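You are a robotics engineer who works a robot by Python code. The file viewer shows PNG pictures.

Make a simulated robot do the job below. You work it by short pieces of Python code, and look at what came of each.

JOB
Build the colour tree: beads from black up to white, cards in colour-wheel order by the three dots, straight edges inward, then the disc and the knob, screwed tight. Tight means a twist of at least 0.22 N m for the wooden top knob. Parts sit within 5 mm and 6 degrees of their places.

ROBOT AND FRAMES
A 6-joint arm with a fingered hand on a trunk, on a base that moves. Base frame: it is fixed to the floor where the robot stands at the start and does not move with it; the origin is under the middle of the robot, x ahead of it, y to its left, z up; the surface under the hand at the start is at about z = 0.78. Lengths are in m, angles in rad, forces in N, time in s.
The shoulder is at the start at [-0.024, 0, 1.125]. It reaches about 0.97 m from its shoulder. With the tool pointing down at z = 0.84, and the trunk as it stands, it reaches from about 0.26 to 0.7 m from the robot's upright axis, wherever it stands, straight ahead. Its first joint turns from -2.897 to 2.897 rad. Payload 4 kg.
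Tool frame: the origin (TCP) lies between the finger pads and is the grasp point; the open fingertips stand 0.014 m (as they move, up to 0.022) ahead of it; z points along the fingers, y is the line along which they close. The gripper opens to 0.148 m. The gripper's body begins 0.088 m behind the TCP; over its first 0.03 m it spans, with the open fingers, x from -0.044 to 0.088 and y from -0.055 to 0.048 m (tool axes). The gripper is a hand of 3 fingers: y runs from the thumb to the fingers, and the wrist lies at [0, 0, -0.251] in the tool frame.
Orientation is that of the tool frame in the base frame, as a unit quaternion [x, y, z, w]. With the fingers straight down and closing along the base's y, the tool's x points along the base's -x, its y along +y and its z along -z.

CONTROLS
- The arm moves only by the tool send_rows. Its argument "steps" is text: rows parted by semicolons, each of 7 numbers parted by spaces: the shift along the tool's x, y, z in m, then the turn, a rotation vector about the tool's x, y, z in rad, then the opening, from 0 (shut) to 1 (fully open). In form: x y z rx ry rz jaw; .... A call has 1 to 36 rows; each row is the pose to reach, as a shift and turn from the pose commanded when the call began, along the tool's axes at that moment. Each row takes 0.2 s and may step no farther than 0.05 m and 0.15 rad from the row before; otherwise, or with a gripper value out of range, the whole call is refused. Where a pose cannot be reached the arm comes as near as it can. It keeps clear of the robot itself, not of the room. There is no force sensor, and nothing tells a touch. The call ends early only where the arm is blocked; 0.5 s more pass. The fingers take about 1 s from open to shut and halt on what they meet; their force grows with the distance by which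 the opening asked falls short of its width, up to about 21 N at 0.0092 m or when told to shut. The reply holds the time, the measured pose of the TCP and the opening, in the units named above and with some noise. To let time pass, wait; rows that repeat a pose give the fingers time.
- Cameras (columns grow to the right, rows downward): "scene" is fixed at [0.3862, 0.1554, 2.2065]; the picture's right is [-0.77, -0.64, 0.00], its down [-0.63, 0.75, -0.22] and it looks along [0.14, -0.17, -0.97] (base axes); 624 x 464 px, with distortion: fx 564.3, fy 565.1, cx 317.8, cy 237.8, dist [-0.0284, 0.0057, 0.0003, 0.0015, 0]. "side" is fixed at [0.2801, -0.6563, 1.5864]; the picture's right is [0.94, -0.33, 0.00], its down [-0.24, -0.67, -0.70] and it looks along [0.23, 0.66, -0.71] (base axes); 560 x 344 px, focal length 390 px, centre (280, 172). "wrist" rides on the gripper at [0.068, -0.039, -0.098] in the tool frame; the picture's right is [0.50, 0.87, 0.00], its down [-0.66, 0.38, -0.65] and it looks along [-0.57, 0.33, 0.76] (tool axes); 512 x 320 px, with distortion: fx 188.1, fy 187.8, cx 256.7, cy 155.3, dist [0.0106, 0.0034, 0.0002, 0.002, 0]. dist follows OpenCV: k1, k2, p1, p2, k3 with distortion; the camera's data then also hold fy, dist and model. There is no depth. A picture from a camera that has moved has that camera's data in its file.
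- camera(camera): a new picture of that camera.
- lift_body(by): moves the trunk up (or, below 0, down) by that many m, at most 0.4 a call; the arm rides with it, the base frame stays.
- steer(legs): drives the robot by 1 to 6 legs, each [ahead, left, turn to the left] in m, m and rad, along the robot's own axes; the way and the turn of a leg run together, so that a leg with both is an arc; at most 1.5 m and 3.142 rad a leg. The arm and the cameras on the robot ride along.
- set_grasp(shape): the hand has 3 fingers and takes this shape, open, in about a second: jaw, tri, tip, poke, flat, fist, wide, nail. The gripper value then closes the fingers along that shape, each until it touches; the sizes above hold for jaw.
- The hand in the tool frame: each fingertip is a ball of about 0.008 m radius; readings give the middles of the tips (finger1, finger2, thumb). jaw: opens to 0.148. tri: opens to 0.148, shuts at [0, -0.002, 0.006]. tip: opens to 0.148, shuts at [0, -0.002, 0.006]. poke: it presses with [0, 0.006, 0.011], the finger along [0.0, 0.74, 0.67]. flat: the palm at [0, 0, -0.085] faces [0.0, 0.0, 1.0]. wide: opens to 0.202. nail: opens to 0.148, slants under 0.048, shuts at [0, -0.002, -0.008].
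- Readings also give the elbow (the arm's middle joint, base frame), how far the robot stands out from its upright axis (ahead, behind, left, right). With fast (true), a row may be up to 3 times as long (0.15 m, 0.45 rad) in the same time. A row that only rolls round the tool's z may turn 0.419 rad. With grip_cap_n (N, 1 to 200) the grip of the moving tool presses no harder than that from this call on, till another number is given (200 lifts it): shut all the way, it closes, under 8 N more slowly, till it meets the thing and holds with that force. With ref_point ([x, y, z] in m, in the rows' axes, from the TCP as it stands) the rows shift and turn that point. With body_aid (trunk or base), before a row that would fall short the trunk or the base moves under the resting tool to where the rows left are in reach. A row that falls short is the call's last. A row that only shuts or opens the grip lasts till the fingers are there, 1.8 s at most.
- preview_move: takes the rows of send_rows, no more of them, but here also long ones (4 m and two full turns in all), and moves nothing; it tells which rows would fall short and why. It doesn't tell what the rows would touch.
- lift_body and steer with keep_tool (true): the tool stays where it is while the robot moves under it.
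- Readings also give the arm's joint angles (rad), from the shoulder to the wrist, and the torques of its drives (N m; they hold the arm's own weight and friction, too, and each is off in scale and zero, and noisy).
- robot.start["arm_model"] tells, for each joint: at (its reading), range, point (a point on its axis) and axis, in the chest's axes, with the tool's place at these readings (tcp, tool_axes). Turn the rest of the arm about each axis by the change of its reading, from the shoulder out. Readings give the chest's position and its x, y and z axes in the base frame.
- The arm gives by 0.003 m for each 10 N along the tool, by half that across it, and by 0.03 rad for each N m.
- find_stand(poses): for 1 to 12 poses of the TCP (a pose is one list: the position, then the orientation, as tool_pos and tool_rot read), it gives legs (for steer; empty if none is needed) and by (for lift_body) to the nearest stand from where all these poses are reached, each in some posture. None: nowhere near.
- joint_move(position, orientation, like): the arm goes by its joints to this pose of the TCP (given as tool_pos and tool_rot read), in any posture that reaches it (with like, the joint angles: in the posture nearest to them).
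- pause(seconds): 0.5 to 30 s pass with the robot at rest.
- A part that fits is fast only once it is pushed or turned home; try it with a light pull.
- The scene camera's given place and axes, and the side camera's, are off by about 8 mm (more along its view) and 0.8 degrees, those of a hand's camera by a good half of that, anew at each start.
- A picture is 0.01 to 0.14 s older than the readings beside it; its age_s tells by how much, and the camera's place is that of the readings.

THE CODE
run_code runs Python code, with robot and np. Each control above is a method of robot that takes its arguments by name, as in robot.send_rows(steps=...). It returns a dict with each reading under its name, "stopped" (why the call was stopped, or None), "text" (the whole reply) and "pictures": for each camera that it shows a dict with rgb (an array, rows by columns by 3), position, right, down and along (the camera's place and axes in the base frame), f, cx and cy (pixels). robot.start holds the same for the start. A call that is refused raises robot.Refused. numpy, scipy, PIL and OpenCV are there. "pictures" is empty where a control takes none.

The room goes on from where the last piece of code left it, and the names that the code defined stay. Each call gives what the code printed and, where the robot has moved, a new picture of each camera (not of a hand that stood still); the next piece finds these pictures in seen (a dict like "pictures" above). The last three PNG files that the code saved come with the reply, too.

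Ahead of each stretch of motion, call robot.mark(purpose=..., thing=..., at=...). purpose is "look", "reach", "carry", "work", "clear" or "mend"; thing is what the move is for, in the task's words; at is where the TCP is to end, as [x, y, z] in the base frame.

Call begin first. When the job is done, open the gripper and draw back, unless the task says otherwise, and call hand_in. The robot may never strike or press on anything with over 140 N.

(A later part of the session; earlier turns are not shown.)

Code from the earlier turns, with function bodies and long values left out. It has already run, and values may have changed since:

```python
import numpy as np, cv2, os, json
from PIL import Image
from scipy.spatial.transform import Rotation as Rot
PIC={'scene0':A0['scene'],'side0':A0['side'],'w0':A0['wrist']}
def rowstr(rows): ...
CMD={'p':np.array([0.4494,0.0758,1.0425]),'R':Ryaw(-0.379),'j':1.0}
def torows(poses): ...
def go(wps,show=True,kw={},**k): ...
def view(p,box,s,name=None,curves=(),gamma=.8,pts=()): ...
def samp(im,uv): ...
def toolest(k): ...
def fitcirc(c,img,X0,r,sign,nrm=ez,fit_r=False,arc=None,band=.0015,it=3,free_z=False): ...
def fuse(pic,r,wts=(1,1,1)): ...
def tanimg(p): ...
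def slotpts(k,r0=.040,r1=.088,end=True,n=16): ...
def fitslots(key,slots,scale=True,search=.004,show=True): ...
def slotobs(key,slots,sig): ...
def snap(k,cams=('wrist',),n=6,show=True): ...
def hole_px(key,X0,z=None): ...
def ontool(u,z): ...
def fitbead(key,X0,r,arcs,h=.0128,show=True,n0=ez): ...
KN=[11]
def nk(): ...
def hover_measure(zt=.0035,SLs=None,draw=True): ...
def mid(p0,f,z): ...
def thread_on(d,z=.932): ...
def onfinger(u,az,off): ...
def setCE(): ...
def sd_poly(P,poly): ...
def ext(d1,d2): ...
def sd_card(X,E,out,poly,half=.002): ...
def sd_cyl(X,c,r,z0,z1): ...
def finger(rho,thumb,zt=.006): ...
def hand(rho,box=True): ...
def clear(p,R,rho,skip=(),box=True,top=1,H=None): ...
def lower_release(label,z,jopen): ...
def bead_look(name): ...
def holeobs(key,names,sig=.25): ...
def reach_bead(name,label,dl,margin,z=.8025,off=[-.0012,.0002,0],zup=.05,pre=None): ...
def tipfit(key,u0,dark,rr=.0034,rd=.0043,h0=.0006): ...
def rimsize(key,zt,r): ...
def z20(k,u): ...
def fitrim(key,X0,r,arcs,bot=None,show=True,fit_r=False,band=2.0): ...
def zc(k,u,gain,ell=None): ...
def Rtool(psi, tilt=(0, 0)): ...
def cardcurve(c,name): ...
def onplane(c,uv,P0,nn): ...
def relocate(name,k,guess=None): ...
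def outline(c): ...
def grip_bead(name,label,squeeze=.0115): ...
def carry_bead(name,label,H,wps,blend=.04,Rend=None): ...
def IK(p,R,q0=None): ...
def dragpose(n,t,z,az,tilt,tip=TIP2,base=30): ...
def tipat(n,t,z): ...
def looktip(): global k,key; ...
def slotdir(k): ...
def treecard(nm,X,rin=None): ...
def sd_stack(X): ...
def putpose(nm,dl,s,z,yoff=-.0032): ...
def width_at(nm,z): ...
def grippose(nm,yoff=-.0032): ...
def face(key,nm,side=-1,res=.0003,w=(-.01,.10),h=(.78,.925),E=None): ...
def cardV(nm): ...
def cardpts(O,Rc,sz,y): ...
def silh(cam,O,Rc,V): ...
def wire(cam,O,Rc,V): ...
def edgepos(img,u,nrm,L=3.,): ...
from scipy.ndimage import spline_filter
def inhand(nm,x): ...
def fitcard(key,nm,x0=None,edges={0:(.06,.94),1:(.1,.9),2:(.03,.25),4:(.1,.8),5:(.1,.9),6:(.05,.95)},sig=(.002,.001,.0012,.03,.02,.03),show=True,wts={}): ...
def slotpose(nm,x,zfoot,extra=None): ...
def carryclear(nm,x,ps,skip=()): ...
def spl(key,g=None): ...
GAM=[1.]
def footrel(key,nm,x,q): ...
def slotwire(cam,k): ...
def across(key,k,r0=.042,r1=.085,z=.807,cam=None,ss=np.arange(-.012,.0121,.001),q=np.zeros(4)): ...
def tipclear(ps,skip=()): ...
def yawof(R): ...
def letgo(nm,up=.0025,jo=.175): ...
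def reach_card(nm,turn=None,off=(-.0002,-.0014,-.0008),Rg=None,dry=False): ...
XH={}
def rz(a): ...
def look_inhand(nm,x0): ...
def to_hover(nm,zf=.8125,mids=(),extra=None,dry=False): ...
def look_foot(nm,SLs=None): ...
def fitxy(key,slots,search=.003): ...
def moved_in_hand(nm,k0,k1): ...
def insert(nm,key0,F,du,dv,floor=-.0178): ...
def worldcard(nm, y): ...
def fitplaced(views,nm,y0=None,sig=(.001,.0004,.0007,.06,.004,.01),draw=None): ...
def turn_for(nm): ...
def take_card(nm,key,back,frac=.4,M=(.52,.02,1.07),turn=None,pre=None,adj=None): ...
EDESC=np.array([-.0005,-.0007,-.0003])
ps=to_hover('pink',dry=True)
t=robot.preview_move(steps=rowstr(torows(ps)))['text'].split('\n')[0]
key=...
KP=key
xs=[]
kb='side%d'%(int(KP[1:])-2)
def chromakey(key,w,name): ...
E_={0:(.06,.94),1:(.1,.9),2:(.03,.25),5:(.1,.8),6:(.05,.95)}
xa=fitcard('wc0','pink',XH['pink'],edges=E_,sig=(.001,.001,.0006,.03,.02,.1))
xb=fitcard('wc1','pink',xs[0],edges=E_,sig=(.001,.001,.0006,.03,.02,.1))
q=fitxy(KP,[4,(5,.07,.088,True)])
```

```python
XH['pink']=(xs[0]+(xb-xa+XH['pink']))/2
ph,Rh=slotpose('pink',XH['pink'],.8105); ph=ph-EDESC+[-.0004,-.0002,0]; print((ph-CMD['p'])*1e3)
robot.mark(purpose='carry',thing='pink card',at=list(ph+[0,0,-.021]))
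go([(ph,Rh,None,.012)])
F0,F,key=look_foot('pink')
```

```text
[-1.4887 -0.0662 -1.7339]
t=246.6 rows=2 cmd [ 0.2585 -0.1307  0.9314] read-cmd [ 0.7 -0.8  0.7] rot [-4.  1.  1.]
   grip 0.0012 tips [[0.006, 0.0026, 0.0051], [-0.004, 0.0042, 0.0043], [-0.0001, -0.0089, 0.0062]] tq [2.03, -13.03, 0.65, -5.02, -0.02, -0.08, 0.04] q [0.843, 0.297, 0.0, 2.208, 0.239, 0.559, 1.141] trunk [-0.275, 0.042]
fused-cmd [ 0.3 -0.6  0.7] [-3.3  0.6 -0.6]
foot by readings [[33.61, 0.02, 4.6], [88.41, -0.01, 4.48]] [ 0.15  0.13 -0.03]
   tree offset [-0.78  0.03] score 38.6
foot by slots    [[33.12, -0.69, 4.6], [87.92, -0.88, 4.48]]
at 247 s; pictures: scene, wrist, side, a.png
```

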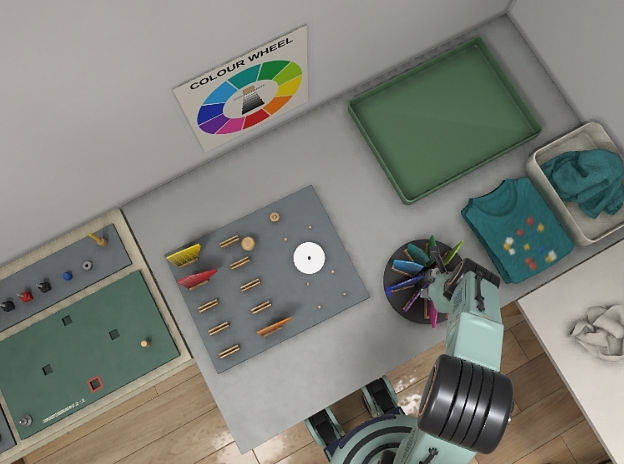

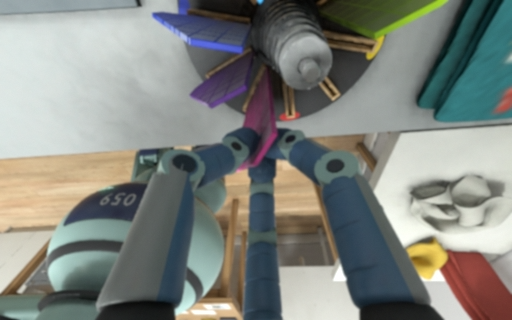

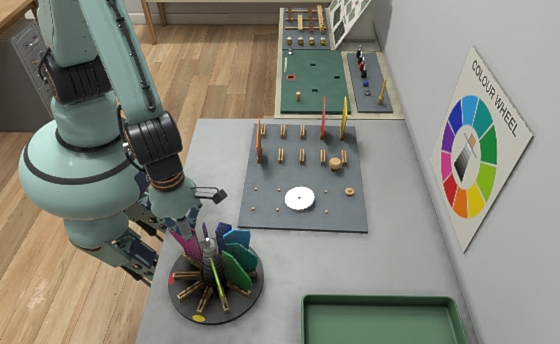

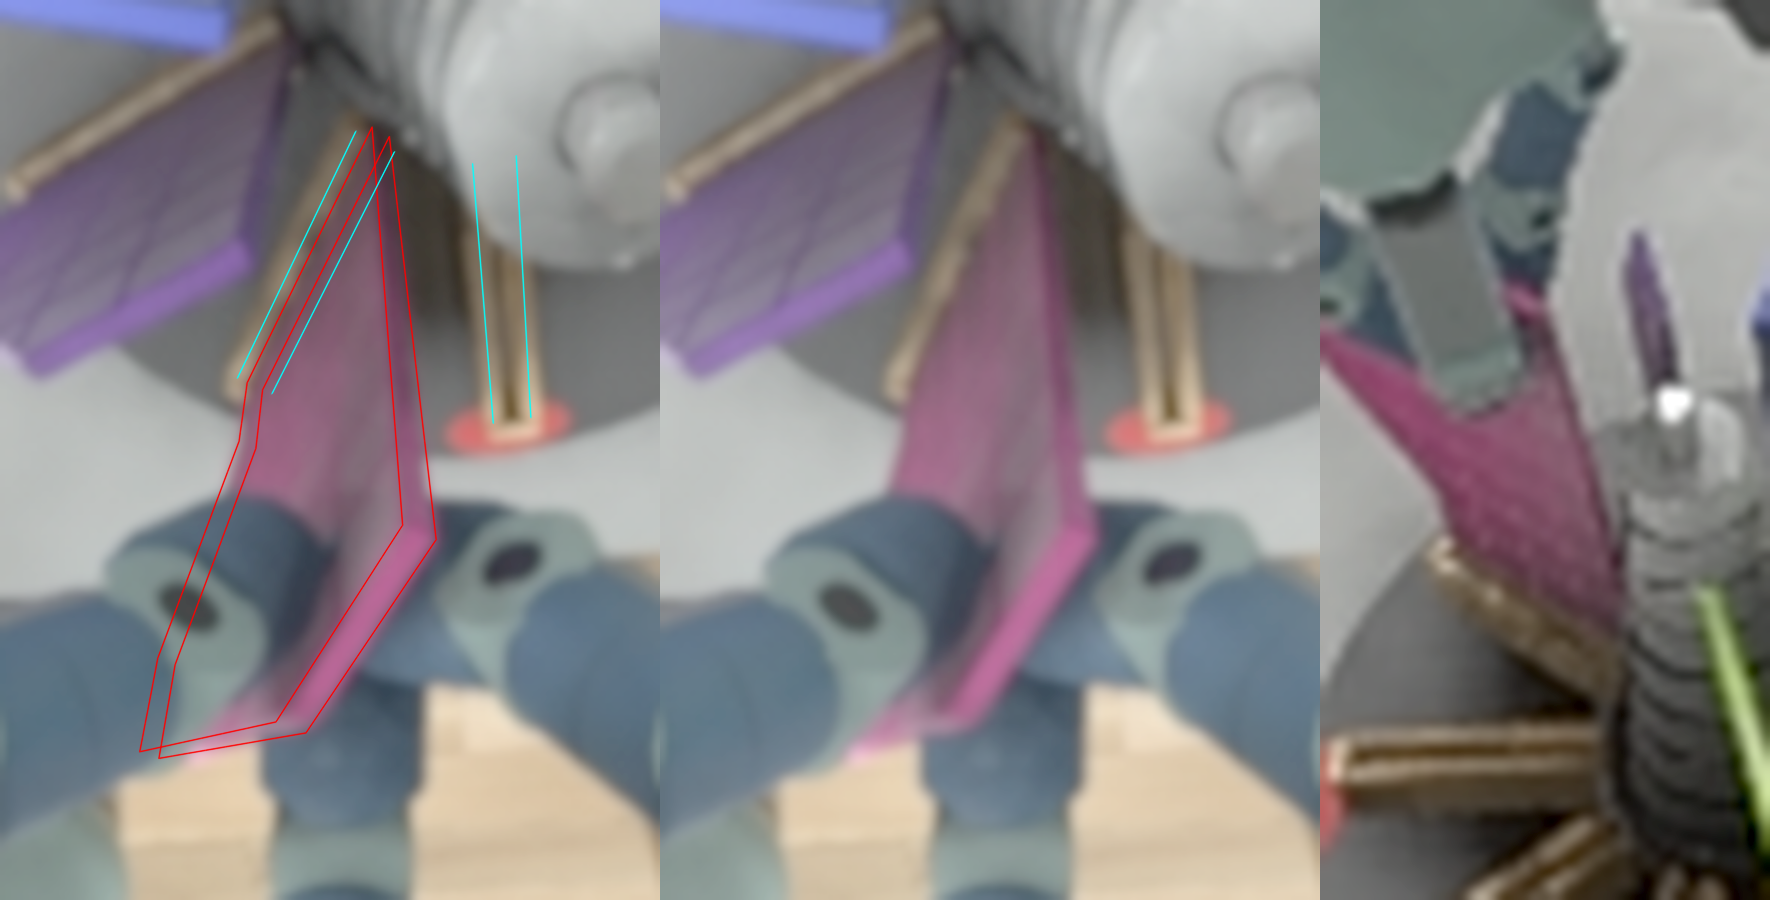

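```python
ok=insert('pink',key,F,.0006,.0002,floor=-.0174); print(ok)
```

```text
t=247.5 rows=2 cmd [ 0.2579 -0.1304  0.9224] read-cmd [-0.8 -0.9  1.2] rot [-4.  1.  1.]
   grip 0.0011 tips [[0.006, 0.0026, 0.0051], [-0.004, 0.0042, 0.0043], [-0.0001, -0.0089, 0.0062]] tq [1.5, -13.11, 0.59, -4.54, 0.07, -0.2, -0.01] q [0.845, 0.316, 0.0, 2.215, 0.25, 0.534, 1.129] trunk [-0.275, 0.042]
fused-cmd [-1.5 -0.6  0.6] [-3.   1.1 -1.6]
mouth: foot [[35.39, 1.71, -4.63], [90.18, 1.62, -4.72]] moved px [0.05, 0.05] dT [-0.53 -0.08 -0.06  0.48  0.09 -0.12 -0.05]
t=248.6 rows=3 cmd [ 0.2579 -0.1304  0.9078] read-cmd [-0.  -0.6  1.4] rot [-4.  1. -0.]
   grip 0.0011 tips [[0.006, 0.0026, 0.0051], [-0.004, 0.0042, 0.0043], [-0.0001, -0.0089, 0.0062]] tq [1.29, -11.8, 0.69, -3.73, 0.14, -0.39, -0.04] q [0.84, 0.351, 0.0, 2.217, 0.265, 0.497, 1.115] trunk [-0.275, 0.042]
fused-cmd [-0.7 -0.7  1.4] [-4.6  0.7 -1.4]
floor: foot [[34.63, 1.19, -18.23], [89.43, 1.11, -18.4]] moved px [-0.2, 0.1] dT [-0.74  1.23  0.04  1.29  0.16 -0.31 -0.08]
True
at 249 s; pictures: scene, wrist, side, a.png
```

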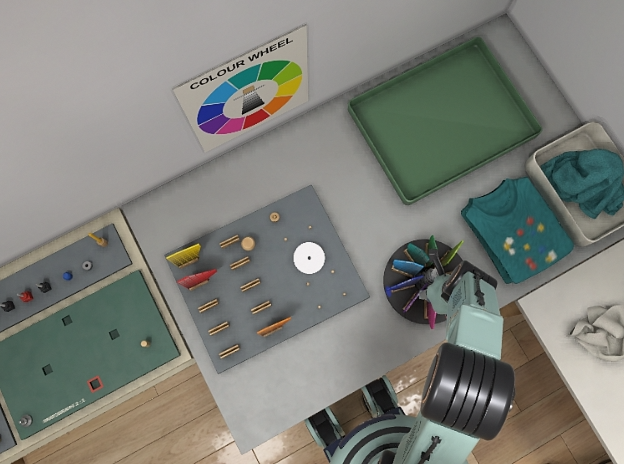

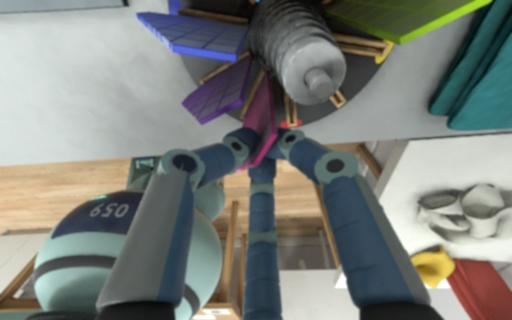

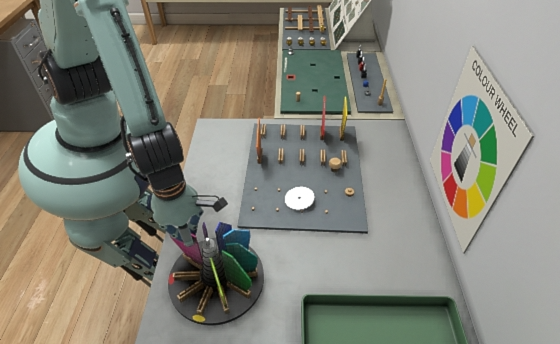

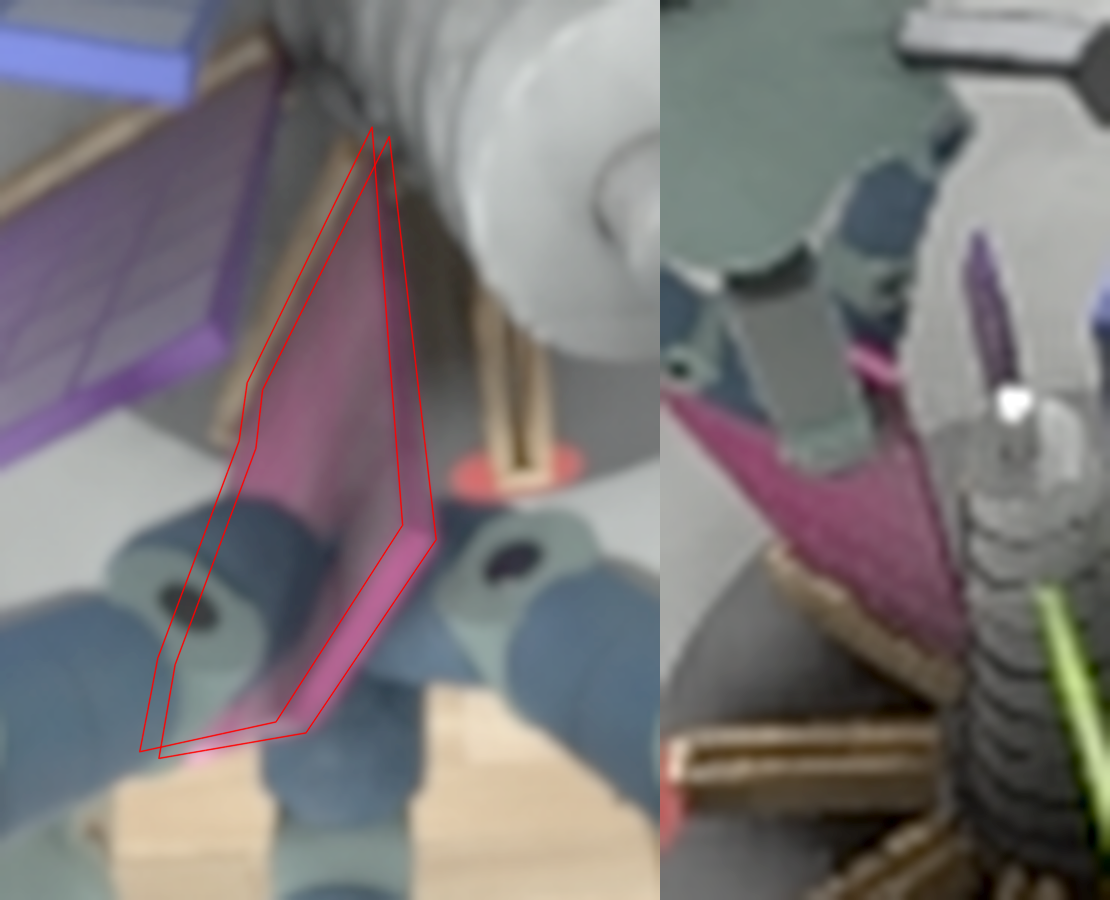

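```python
letgo('pink',up=0,jo=.135); key=reach_card('red',off=(-.0005,-.0003,.0003))
```

```text
21 rows; clearance [(3.9, 'red', 18), (28.4, 'yellow', 18), (34.8, 'tree_purple', 0), (35.2, 'tree_pink', 0)]
t=254.5 rows=21 cmd [0.7328 0.2062 0.9072] read-cmd [-0.  -1.9 -1.3] rot [-1.  2. -2.]
   grip 0.0317 tips [[0.019, 0.011, 0.0053], [-0.0181, 0.0102, 0.0046], [0.0, -0.0242, 0.0064]] tq [-0.69, -22.02, 0.55, -6.41, 0.06, -0.2, 0.0] q [-0.346, 0.778, 0.0, 1.285, -0.058, 0.958, 0.403] trunk [-0.275, 0.042]
fused-cmd [-0.2 -1.2 -0.5] [-2.2  3.3 -2.6]
hand - planned [ 0.6 -0.7 -0.8]
at 254 s; pictures: scene, wrist, side, a.png
```

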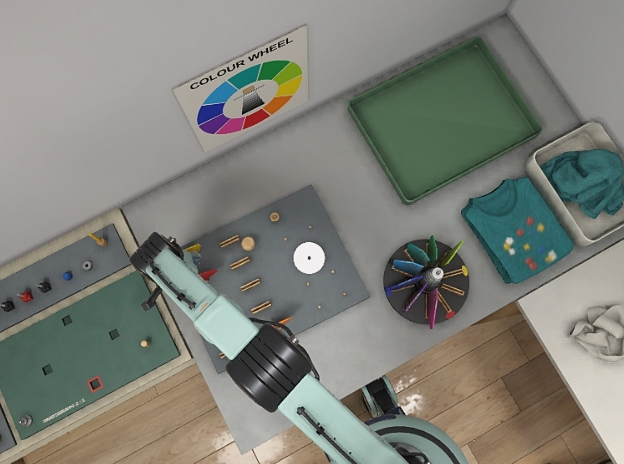

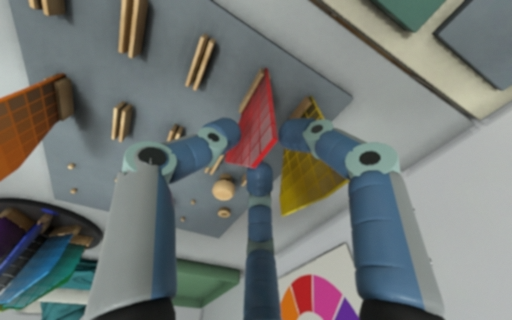

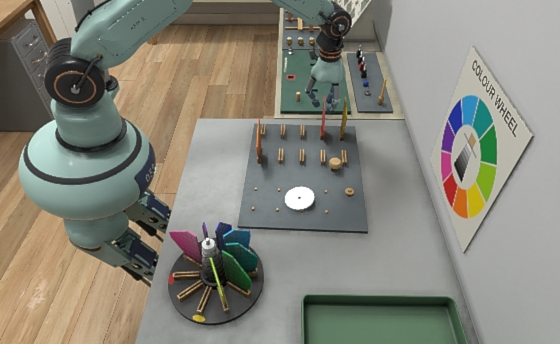

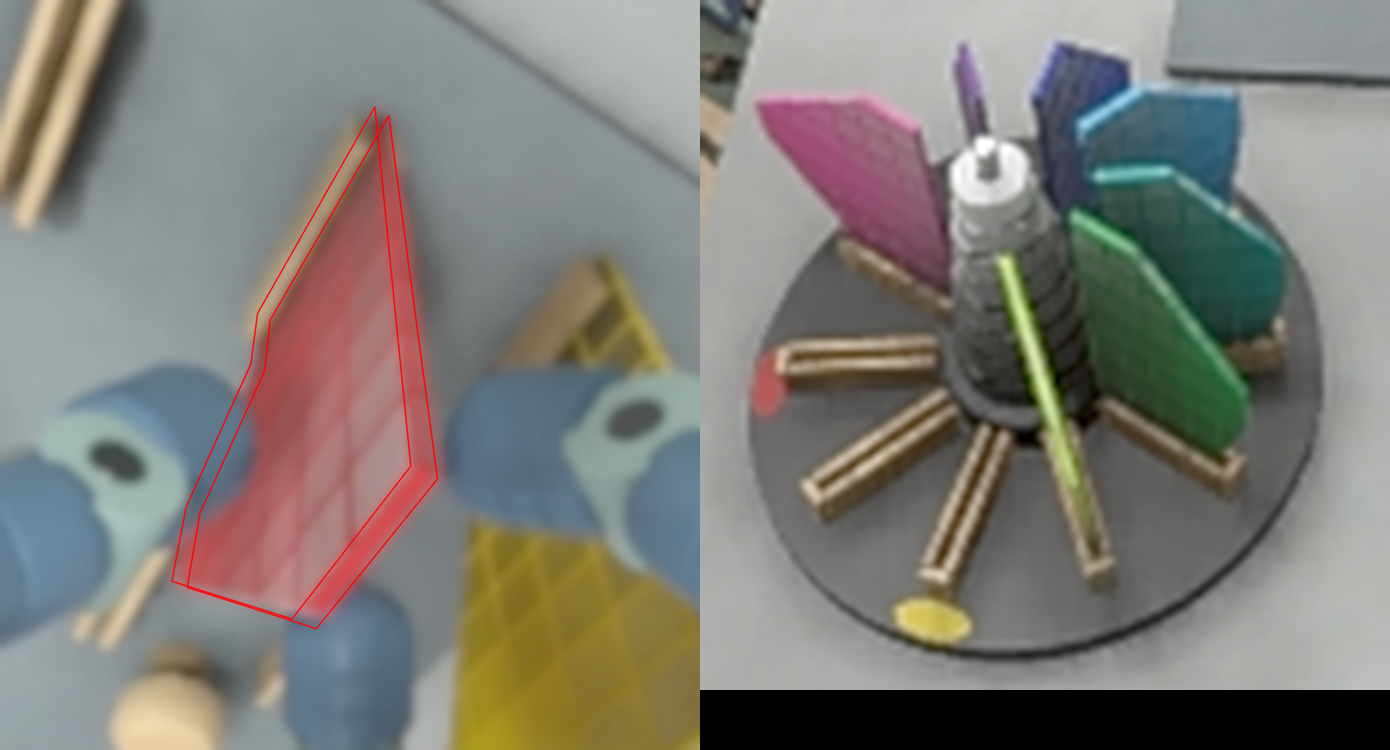

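```python
x=take_card('red',key,False,frac=.5,M=(.51,0.0,1.07))
```

```text
t=256.0 rows=1 cmd [0.7328 0.2062 0.9072] read-cmd [ 0.1 -1.8 -0.8] rot [ 1.  3. -2.]
   grip 0.0055 tips [[0.008, 0.005, 0.0071], [-0.0108, 0.0051, 0.0051], [-0.0001, -0.0124, 0.0062]] tq [-0.73, -21.17, 0.71, -6.56, 0.0, -0.07, 0.03] q [-0.346, 0.778, 0.0, 1.285, -0.058, 0.956, 0.403] trunk [-0.275, 0.042]
12 rows [(34.8, 'yellow', 0), (42.4, 'rack_blue', 0), (50.6, 'rack_yellow', 0), (57.8, 'rack_green', 0)]
t=259.0 rows=12 cmd [ 0.51 -0.    1.07] read-cmd [-1.  -1.4 -0.7] rot [-0.  2. -0.]
   grip 0.0054 tips [[0.0052, 0.005, 0.0041], [-0.0054, 0.0052, 0.0045], [-0.0002, -0.0075, 0.005]] tq [0.26, -12.85, 0.64, -7.2, -0.02, -0.05, 0.04] q [0.157, 0.168, 0.0, 1.833, 0.021, 1.011, 0.586] trunk [-0.275, 0.042]
fused-cmd [-0.9 -1.6 -0.4] [-0.7  2.4 -0.5]
w100 red shift [-0.01  0.62 -0.9 ] rot deg [-1.54  0.41 -0.06] sd [0.44 0.34 0.72 0.12 0.23 0.34] res {0: (np.float64(-0.01), np.float64(0.05)), 1: (np.float64(0.06), np.float64(0.05)), 5: (np.float64(-0.01), np.float64(0.08)), 6: (np.float64(0.0), np.float64(0.1))}
   foot corners in tool [[21.8, 1.15, 118.91], [-33.0, 1.21, 119.3]]
at 259 s; pictures: scene, wrist, side, a.png
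```

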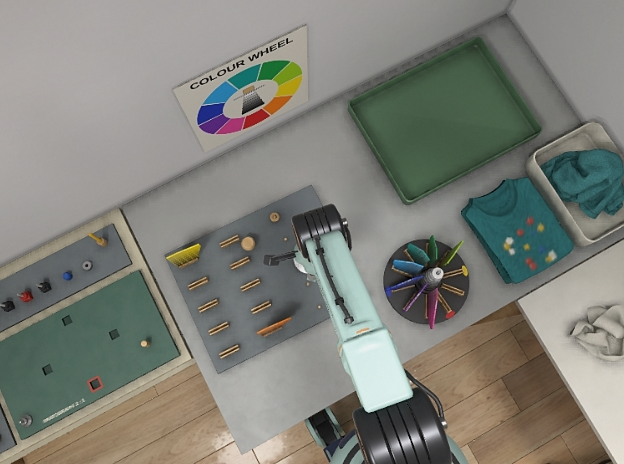

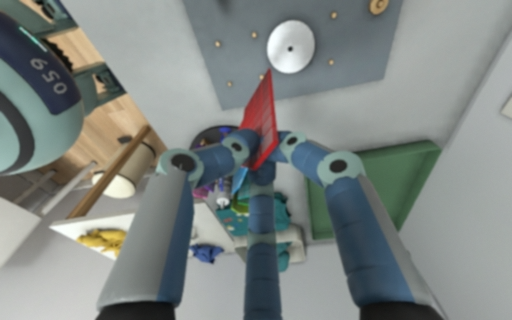

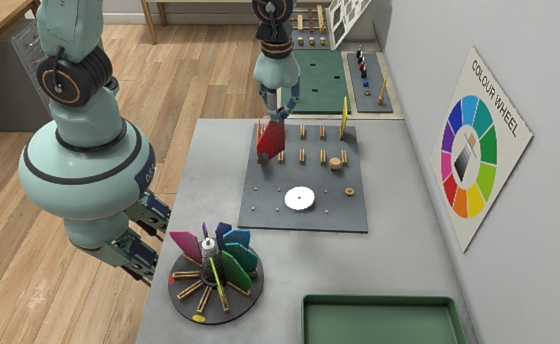

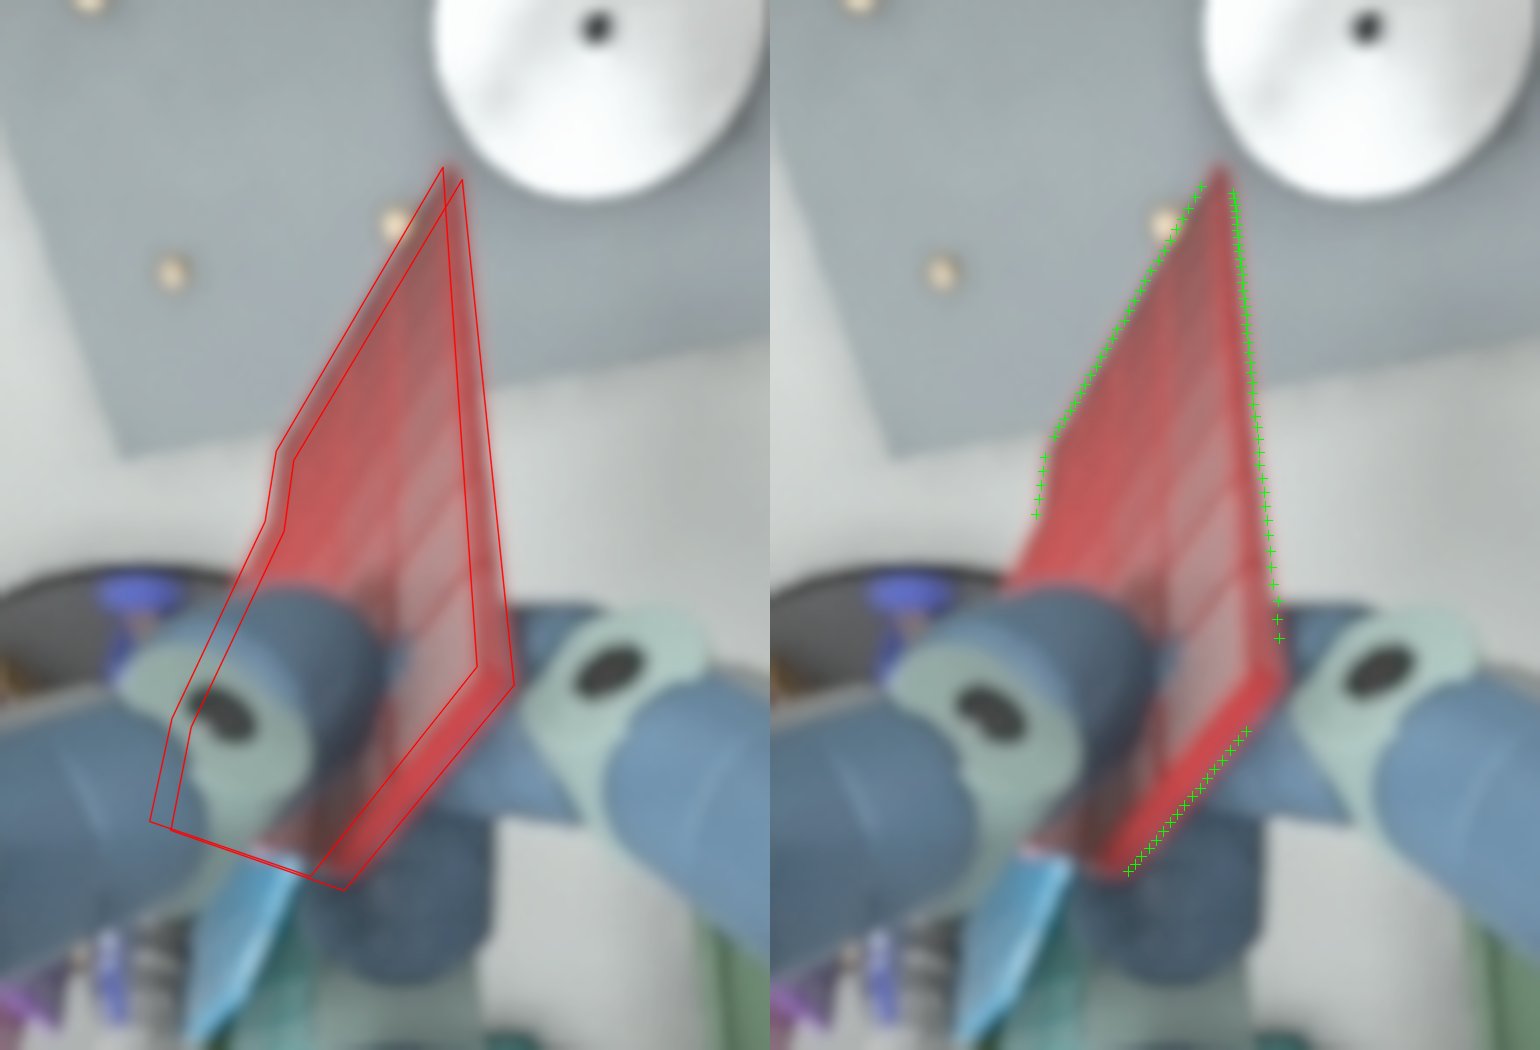

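```python
EDESC=np.array([-.0002,-.0007,0]); KM='w%d'%KN[0]
F0,F,key=to_hover('red'); print('moved in hand px',moved_in_hand('red',KM,key))
```

```text
14 rows [(3.9, 'stack', 13), (15.4, 'tree_pink', 13), (36.4, 'tree_purple', 9), (42.5, 'tree_lime', 13)]
t=262.2 rows=14 cmd [ 0.2428 -0.1613  0.9315] read-cmd [ 0.6 -1.  -0.1] rot [ 2. -2.  1.]
   grip 0.0053 tips [[0.0054, 0.0039, 0.0034], [-0.0049, 0.005, 0.0031], [-0.0002, -0.0075, 0.005]] tq [1.77, -13.74, 0.65, -4.93, 0.1, -0.17, -0.02] q [0.894, 0.36, 0.0, 2.105, 0.19, 0.63, 0.433] trunk [-0.275, 0.042]
fused-cmd [ 0.2 -0.6 -0.2] [1.6 0.  2.9]
foot by readings [[33.92, -0.41, 5.33], [88.72, -0.25, 5.35]] [-0.09 -0.03  0.17]
   tree offset [-0.39  0.31] score 14.0
foot by slots    [[33.45, -0.32, 5.33], [88.25, -0.33, 5.35]]
moved in hand px [0.0, -0.5]
at 262 s; pictures: scene, wrist, side, a.png
```

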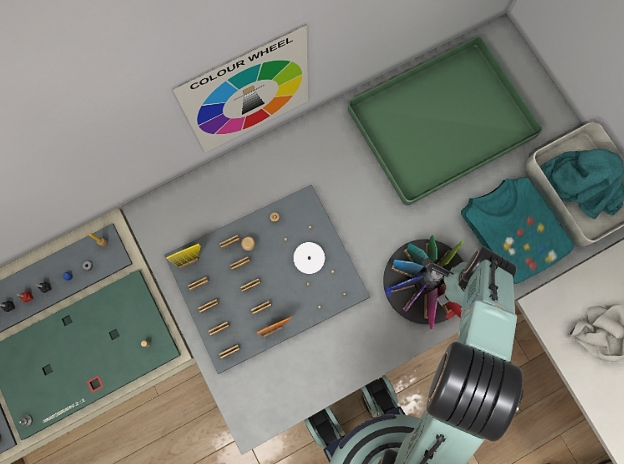

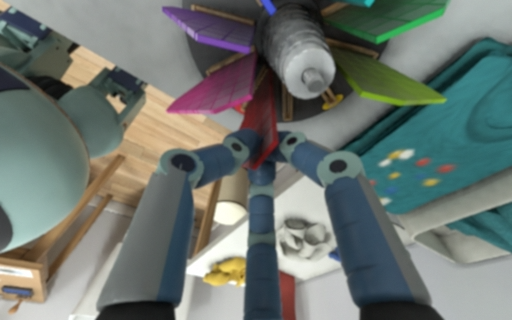

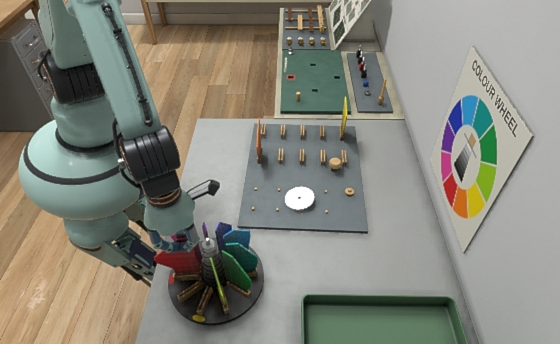

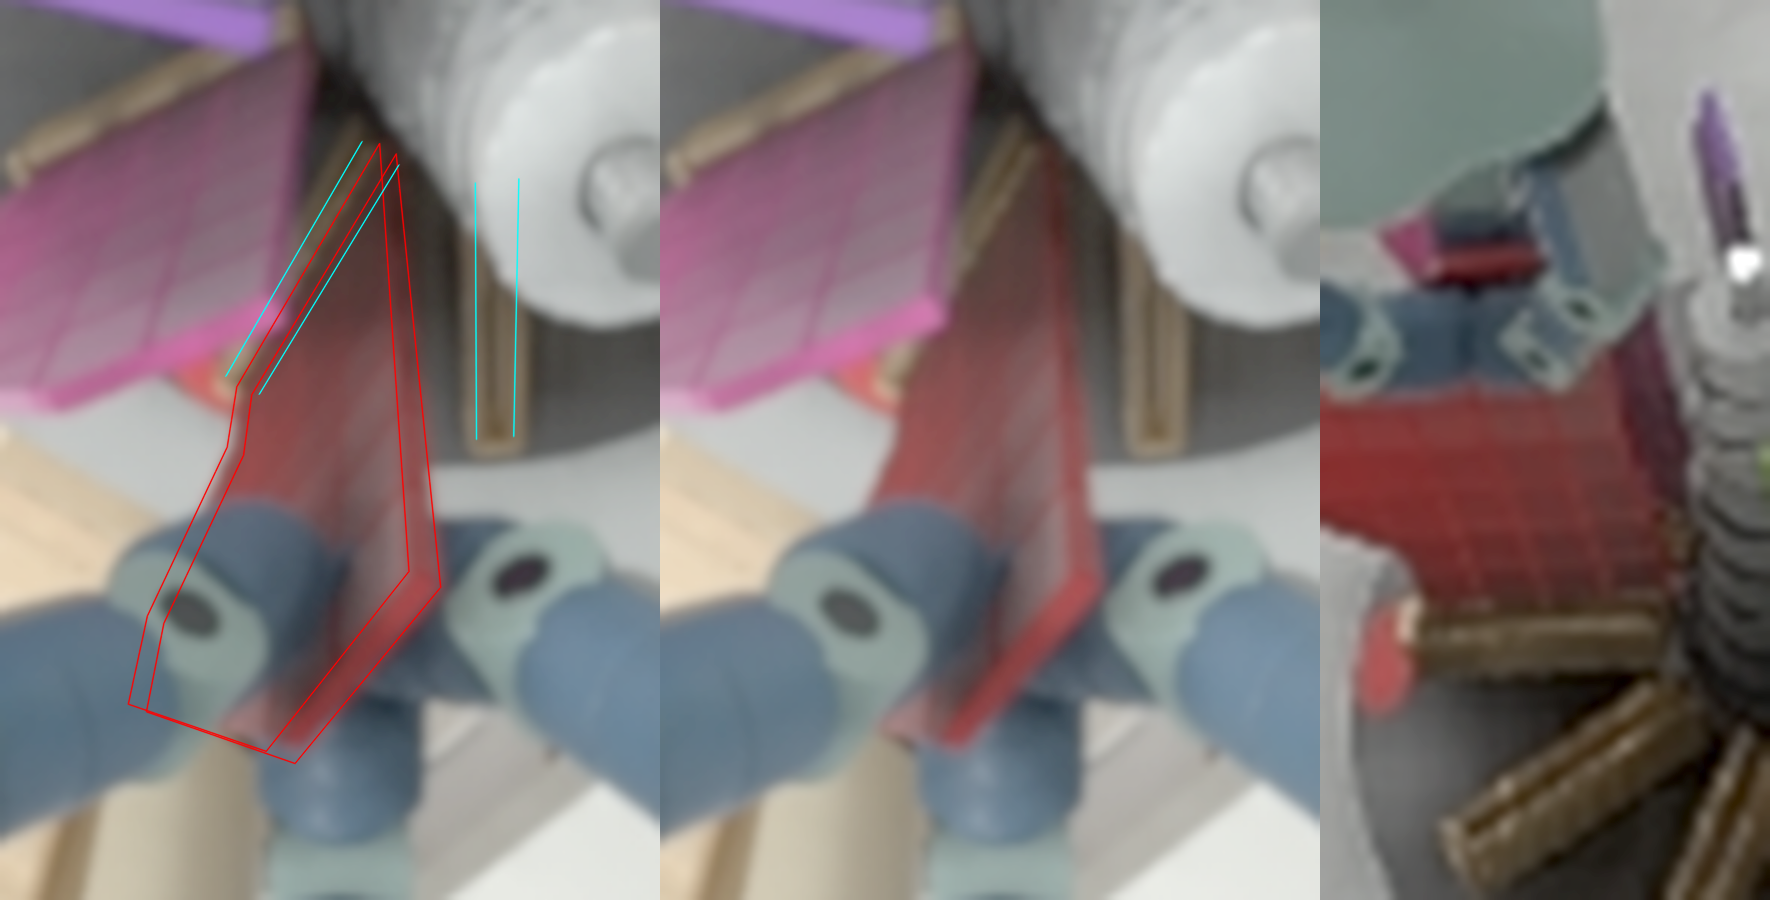

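```python
ok=insert('red',key,F,.0003,0,floor=-.0174); print(ok)
```

```text
t=262.8 rows=2 cmd [ 0.2425 -0.1612  0.9217] read-cmd [-1.  -0.3 -0.1] rot [3. 0. 1.]
   grip 0.0053 tips [[0.0049, 0.0052, 0.0047], [-0.0049, 0.005, 0.0031], [-0.0002, -0.0075, 0.005]] tq [1.73, -14.54, 0.62, -4.51, 0.09, -0.12, -0.01] q [0.892, 0.377, 0.0, 2.112, 0.197, 0.606, 0.426] trunk [-0.275, 0.042]
fused-cmd [-0.5 -0.5  0.1] [1.9 0.2 2.9]
mouth: foot [[34.98, -0.4, -4.21], [89.78, -0.23, -4.17]] moved px [0.2, -0.05] dT [-0.04 -0.8  -0.03  0.42 -0.01  0.05  0.01]
t=263.7 rows=3 cmd [ 0.2425 -0.1612  0.9067] read-cmd [-0.5 -1.9  2.7] rot [-2. -1.  3.]
   grip 0.0055 tips [[0.0049, 0.0052, 0.0047], [-0.0046, 0.0053, 0.0034], [-0.0002, -0.0075, 0.005]] tq [2.54, -11.22, 0.63, -3.03, -0.1, -0.02, -0.01] q [0.892, 0.408, 0.0, 2.114, 0.208, 0.572, 0.415] trunk [-0.275, 0.042]
fused-cmd [-0.9 -1.6  2. ] [-0.4 -0.9  3. ]
floor: foot [[34.79, 1.04, -17.31], [89.59, 1.21, -17.36]] moved px [-0.4, 0.2] dT [ 0.77  2.52 -0.02  1.9  -0.2   0.15  0.01]
True
at 264 s; pictures: scene, wrist, side, a.png
```

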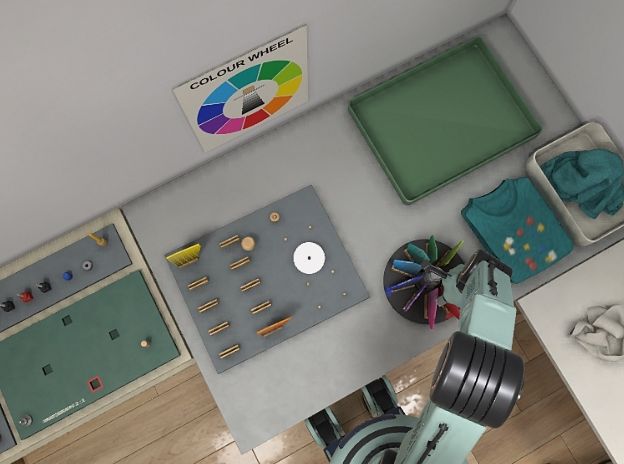

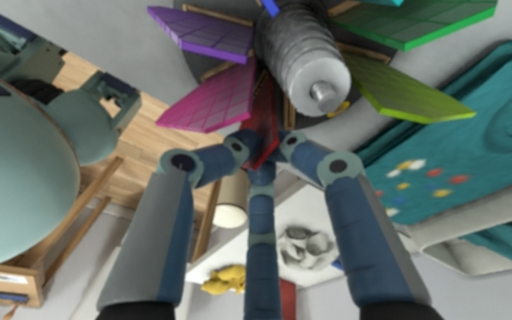

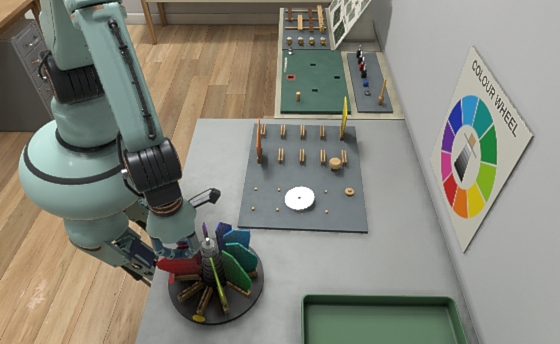

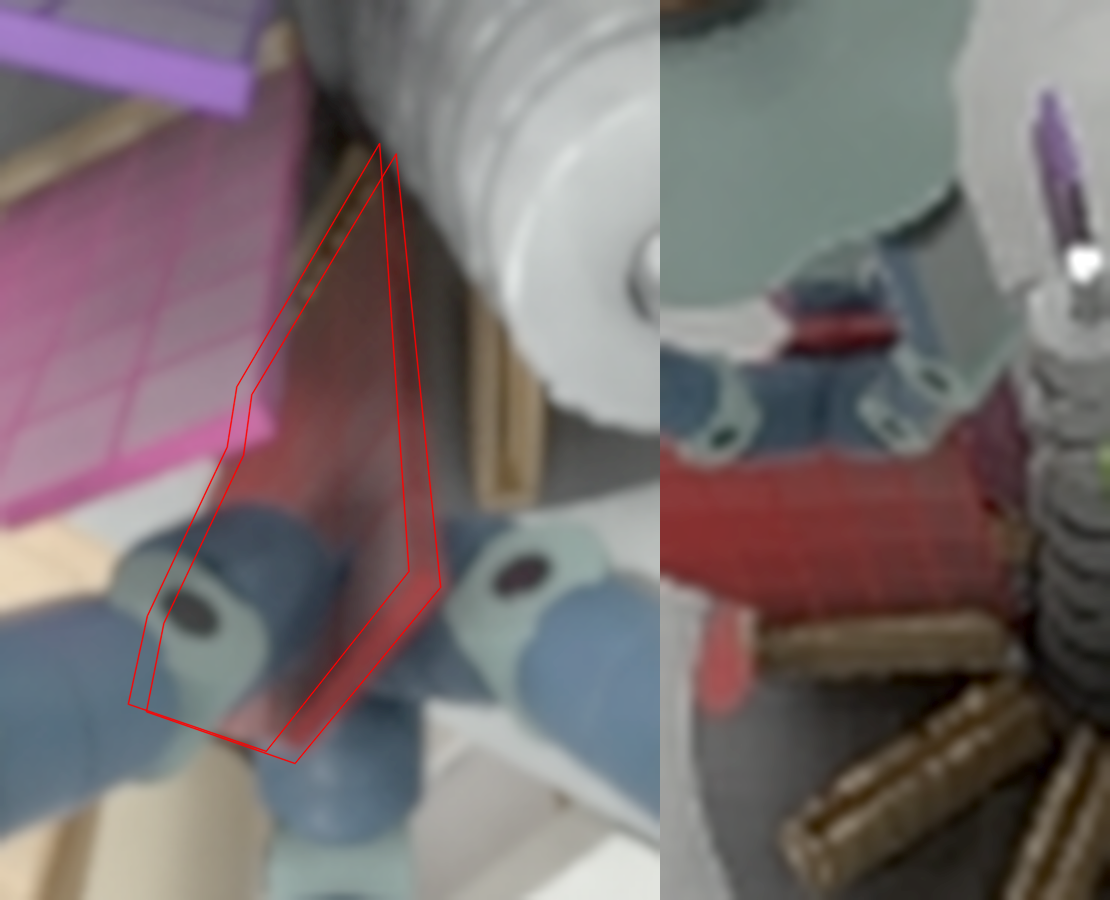

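```python
letgo('red',up=.001,jo=.13); key=reach_card('orange',off=(-.0003,-.0008,0))
```

```text
16 rows; clearance [(3.5, 'orange', 13), (27.2, 'stack', 0), (33.2, 'tree_pink', 0), (34.7, 'tree_purple', 1)]
t=268.8 rows=16 cmd [0.5145 0.1689 0.9065] read-cmd [-0.9 -1.4  0.4] rot [ 1.  3. -2.]
   grip 0.0313 tips [[0.0213, 0.0121, 0.0057], [-0.021, 0.012, 0.0063], [0.0, -0.0246, 0.0061]] tq [0.41, -14.08, 0.56, -4.3, 0.08, -0.17, -0.03] q [-0.232, 0.346, 0.0, 2.157, -0.063, 0.511, 0.312] trunk [-0.275, 0.042]
fused-cmd [-0.5 -1.1  0. ] [-0.   1.3 -3.1]
hand - planned [-0.  -0.4  0. ]
at 269 s; pictures: scene, wrist, side, a.png
```

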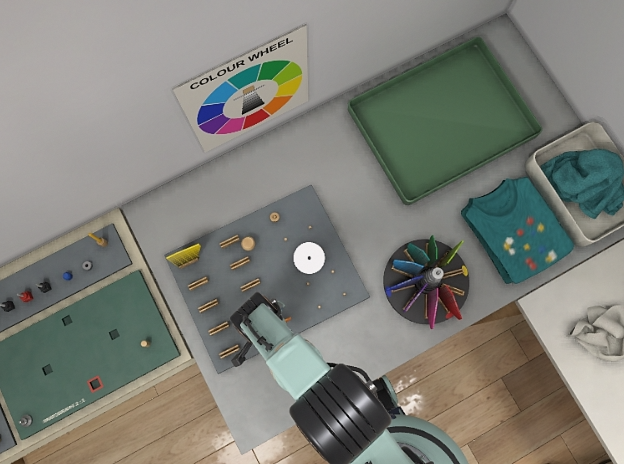

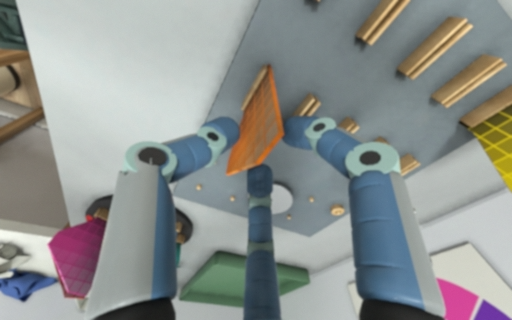

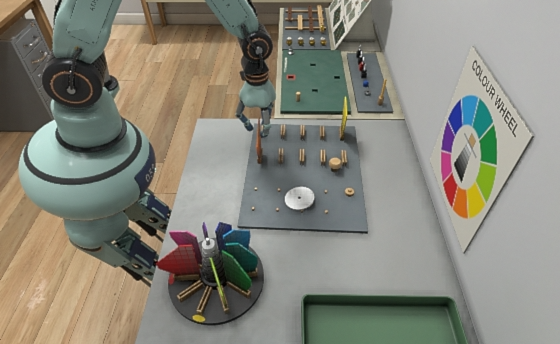

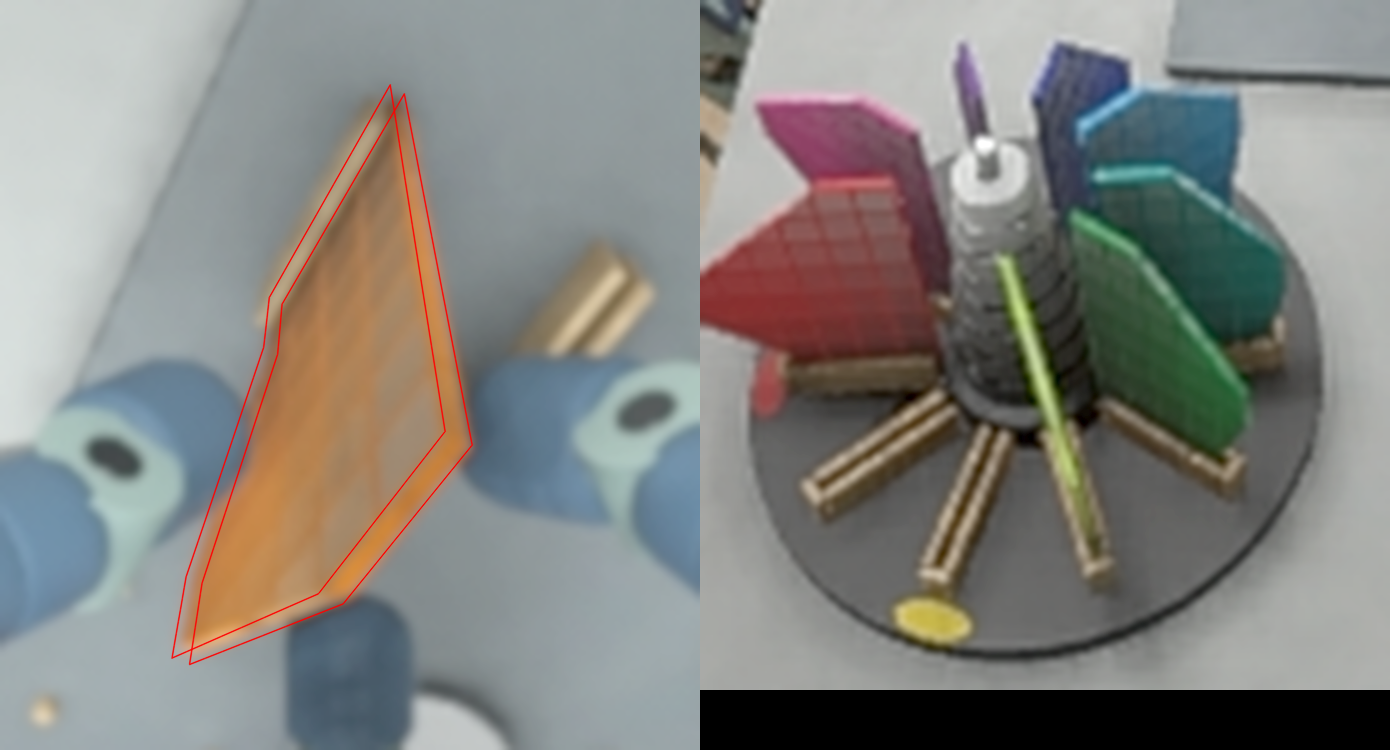

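```python
x=take_card('orange',key,False,frac=.35,M=(.45,.05,1.06),pre=lambda p0,R0:([(p0+[0,0,.025],R0,None,.018),(p0+[0,0,.07],R0,None)],[0,.04]))
```

```text
t=270.3 rows=1 cmd [0.5145 0.1689 0.9065] read-cmd [-0.9 -1.8  0.3] rot [-2. -1. -5.]
   grip 0.0013 tips [[0.0073, 0.0044, 0.0066], [-0.0064, 0.0048, 0.0052], [-0.0005, -0.0103, 0.0062]] tq [-0.19, -13.8, 0.63, -4.55, 0.08, -0.13, -0.01] q [-0.23, 0.346, 0.0, 2.159, -0.063, 0.51, 0.312] trunk [-0.275, 0.042]
8 rows [(51.0, 'rack_lime', 0), (57.2, 'rack_lblue', 0), (76.9, 'rack_purple', 0), (96.5, 'peg1', 0)]
t=272.3 rows=8 cmd [0.45 0.05 1.06] read-cmd [ 1.4 -3.3  0.9] rot [ 1. -2. -1.]
   grip 0.0012 tips [[0.0049, 0.0047, 0.0054], [-0.0049, 0.0048, 0.0049], [-0.0001, -0.008, 0.0056]] tq [0.07, -9.53, 0.67, -6.85, -0.01, -0.09, 0.04] q [0.124, -0.002, 0.0, 2.094, 0.021, 0.918, 0.182] trunk [-0.275, 0.042]
fused-cmd [ 0.2 -3.1  0.5] [ 0.4 -0.6 -1.9]
w105 orange shift [-0.75  0.85 -0.4 ] rot deg [-1.35 -0.59  0.52] sd [0.43 0.39 0.83 0.13 0.2  0.35] res {0: (np.float64(0.01), np.float64(0.1)), 1: (np.float64(-0.14), np.float64(0.08)), 5: (np.float64(-0.01), np.float64(0.11)), 6: (np.float64(-0.01), np.float64(0.06))}
   foot corners in tool [[25.07, 1.25, 118.84], [-29.73, 0.74, 118.28]]
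at 272 s; pictures: scene, wrist, side, a.png
```

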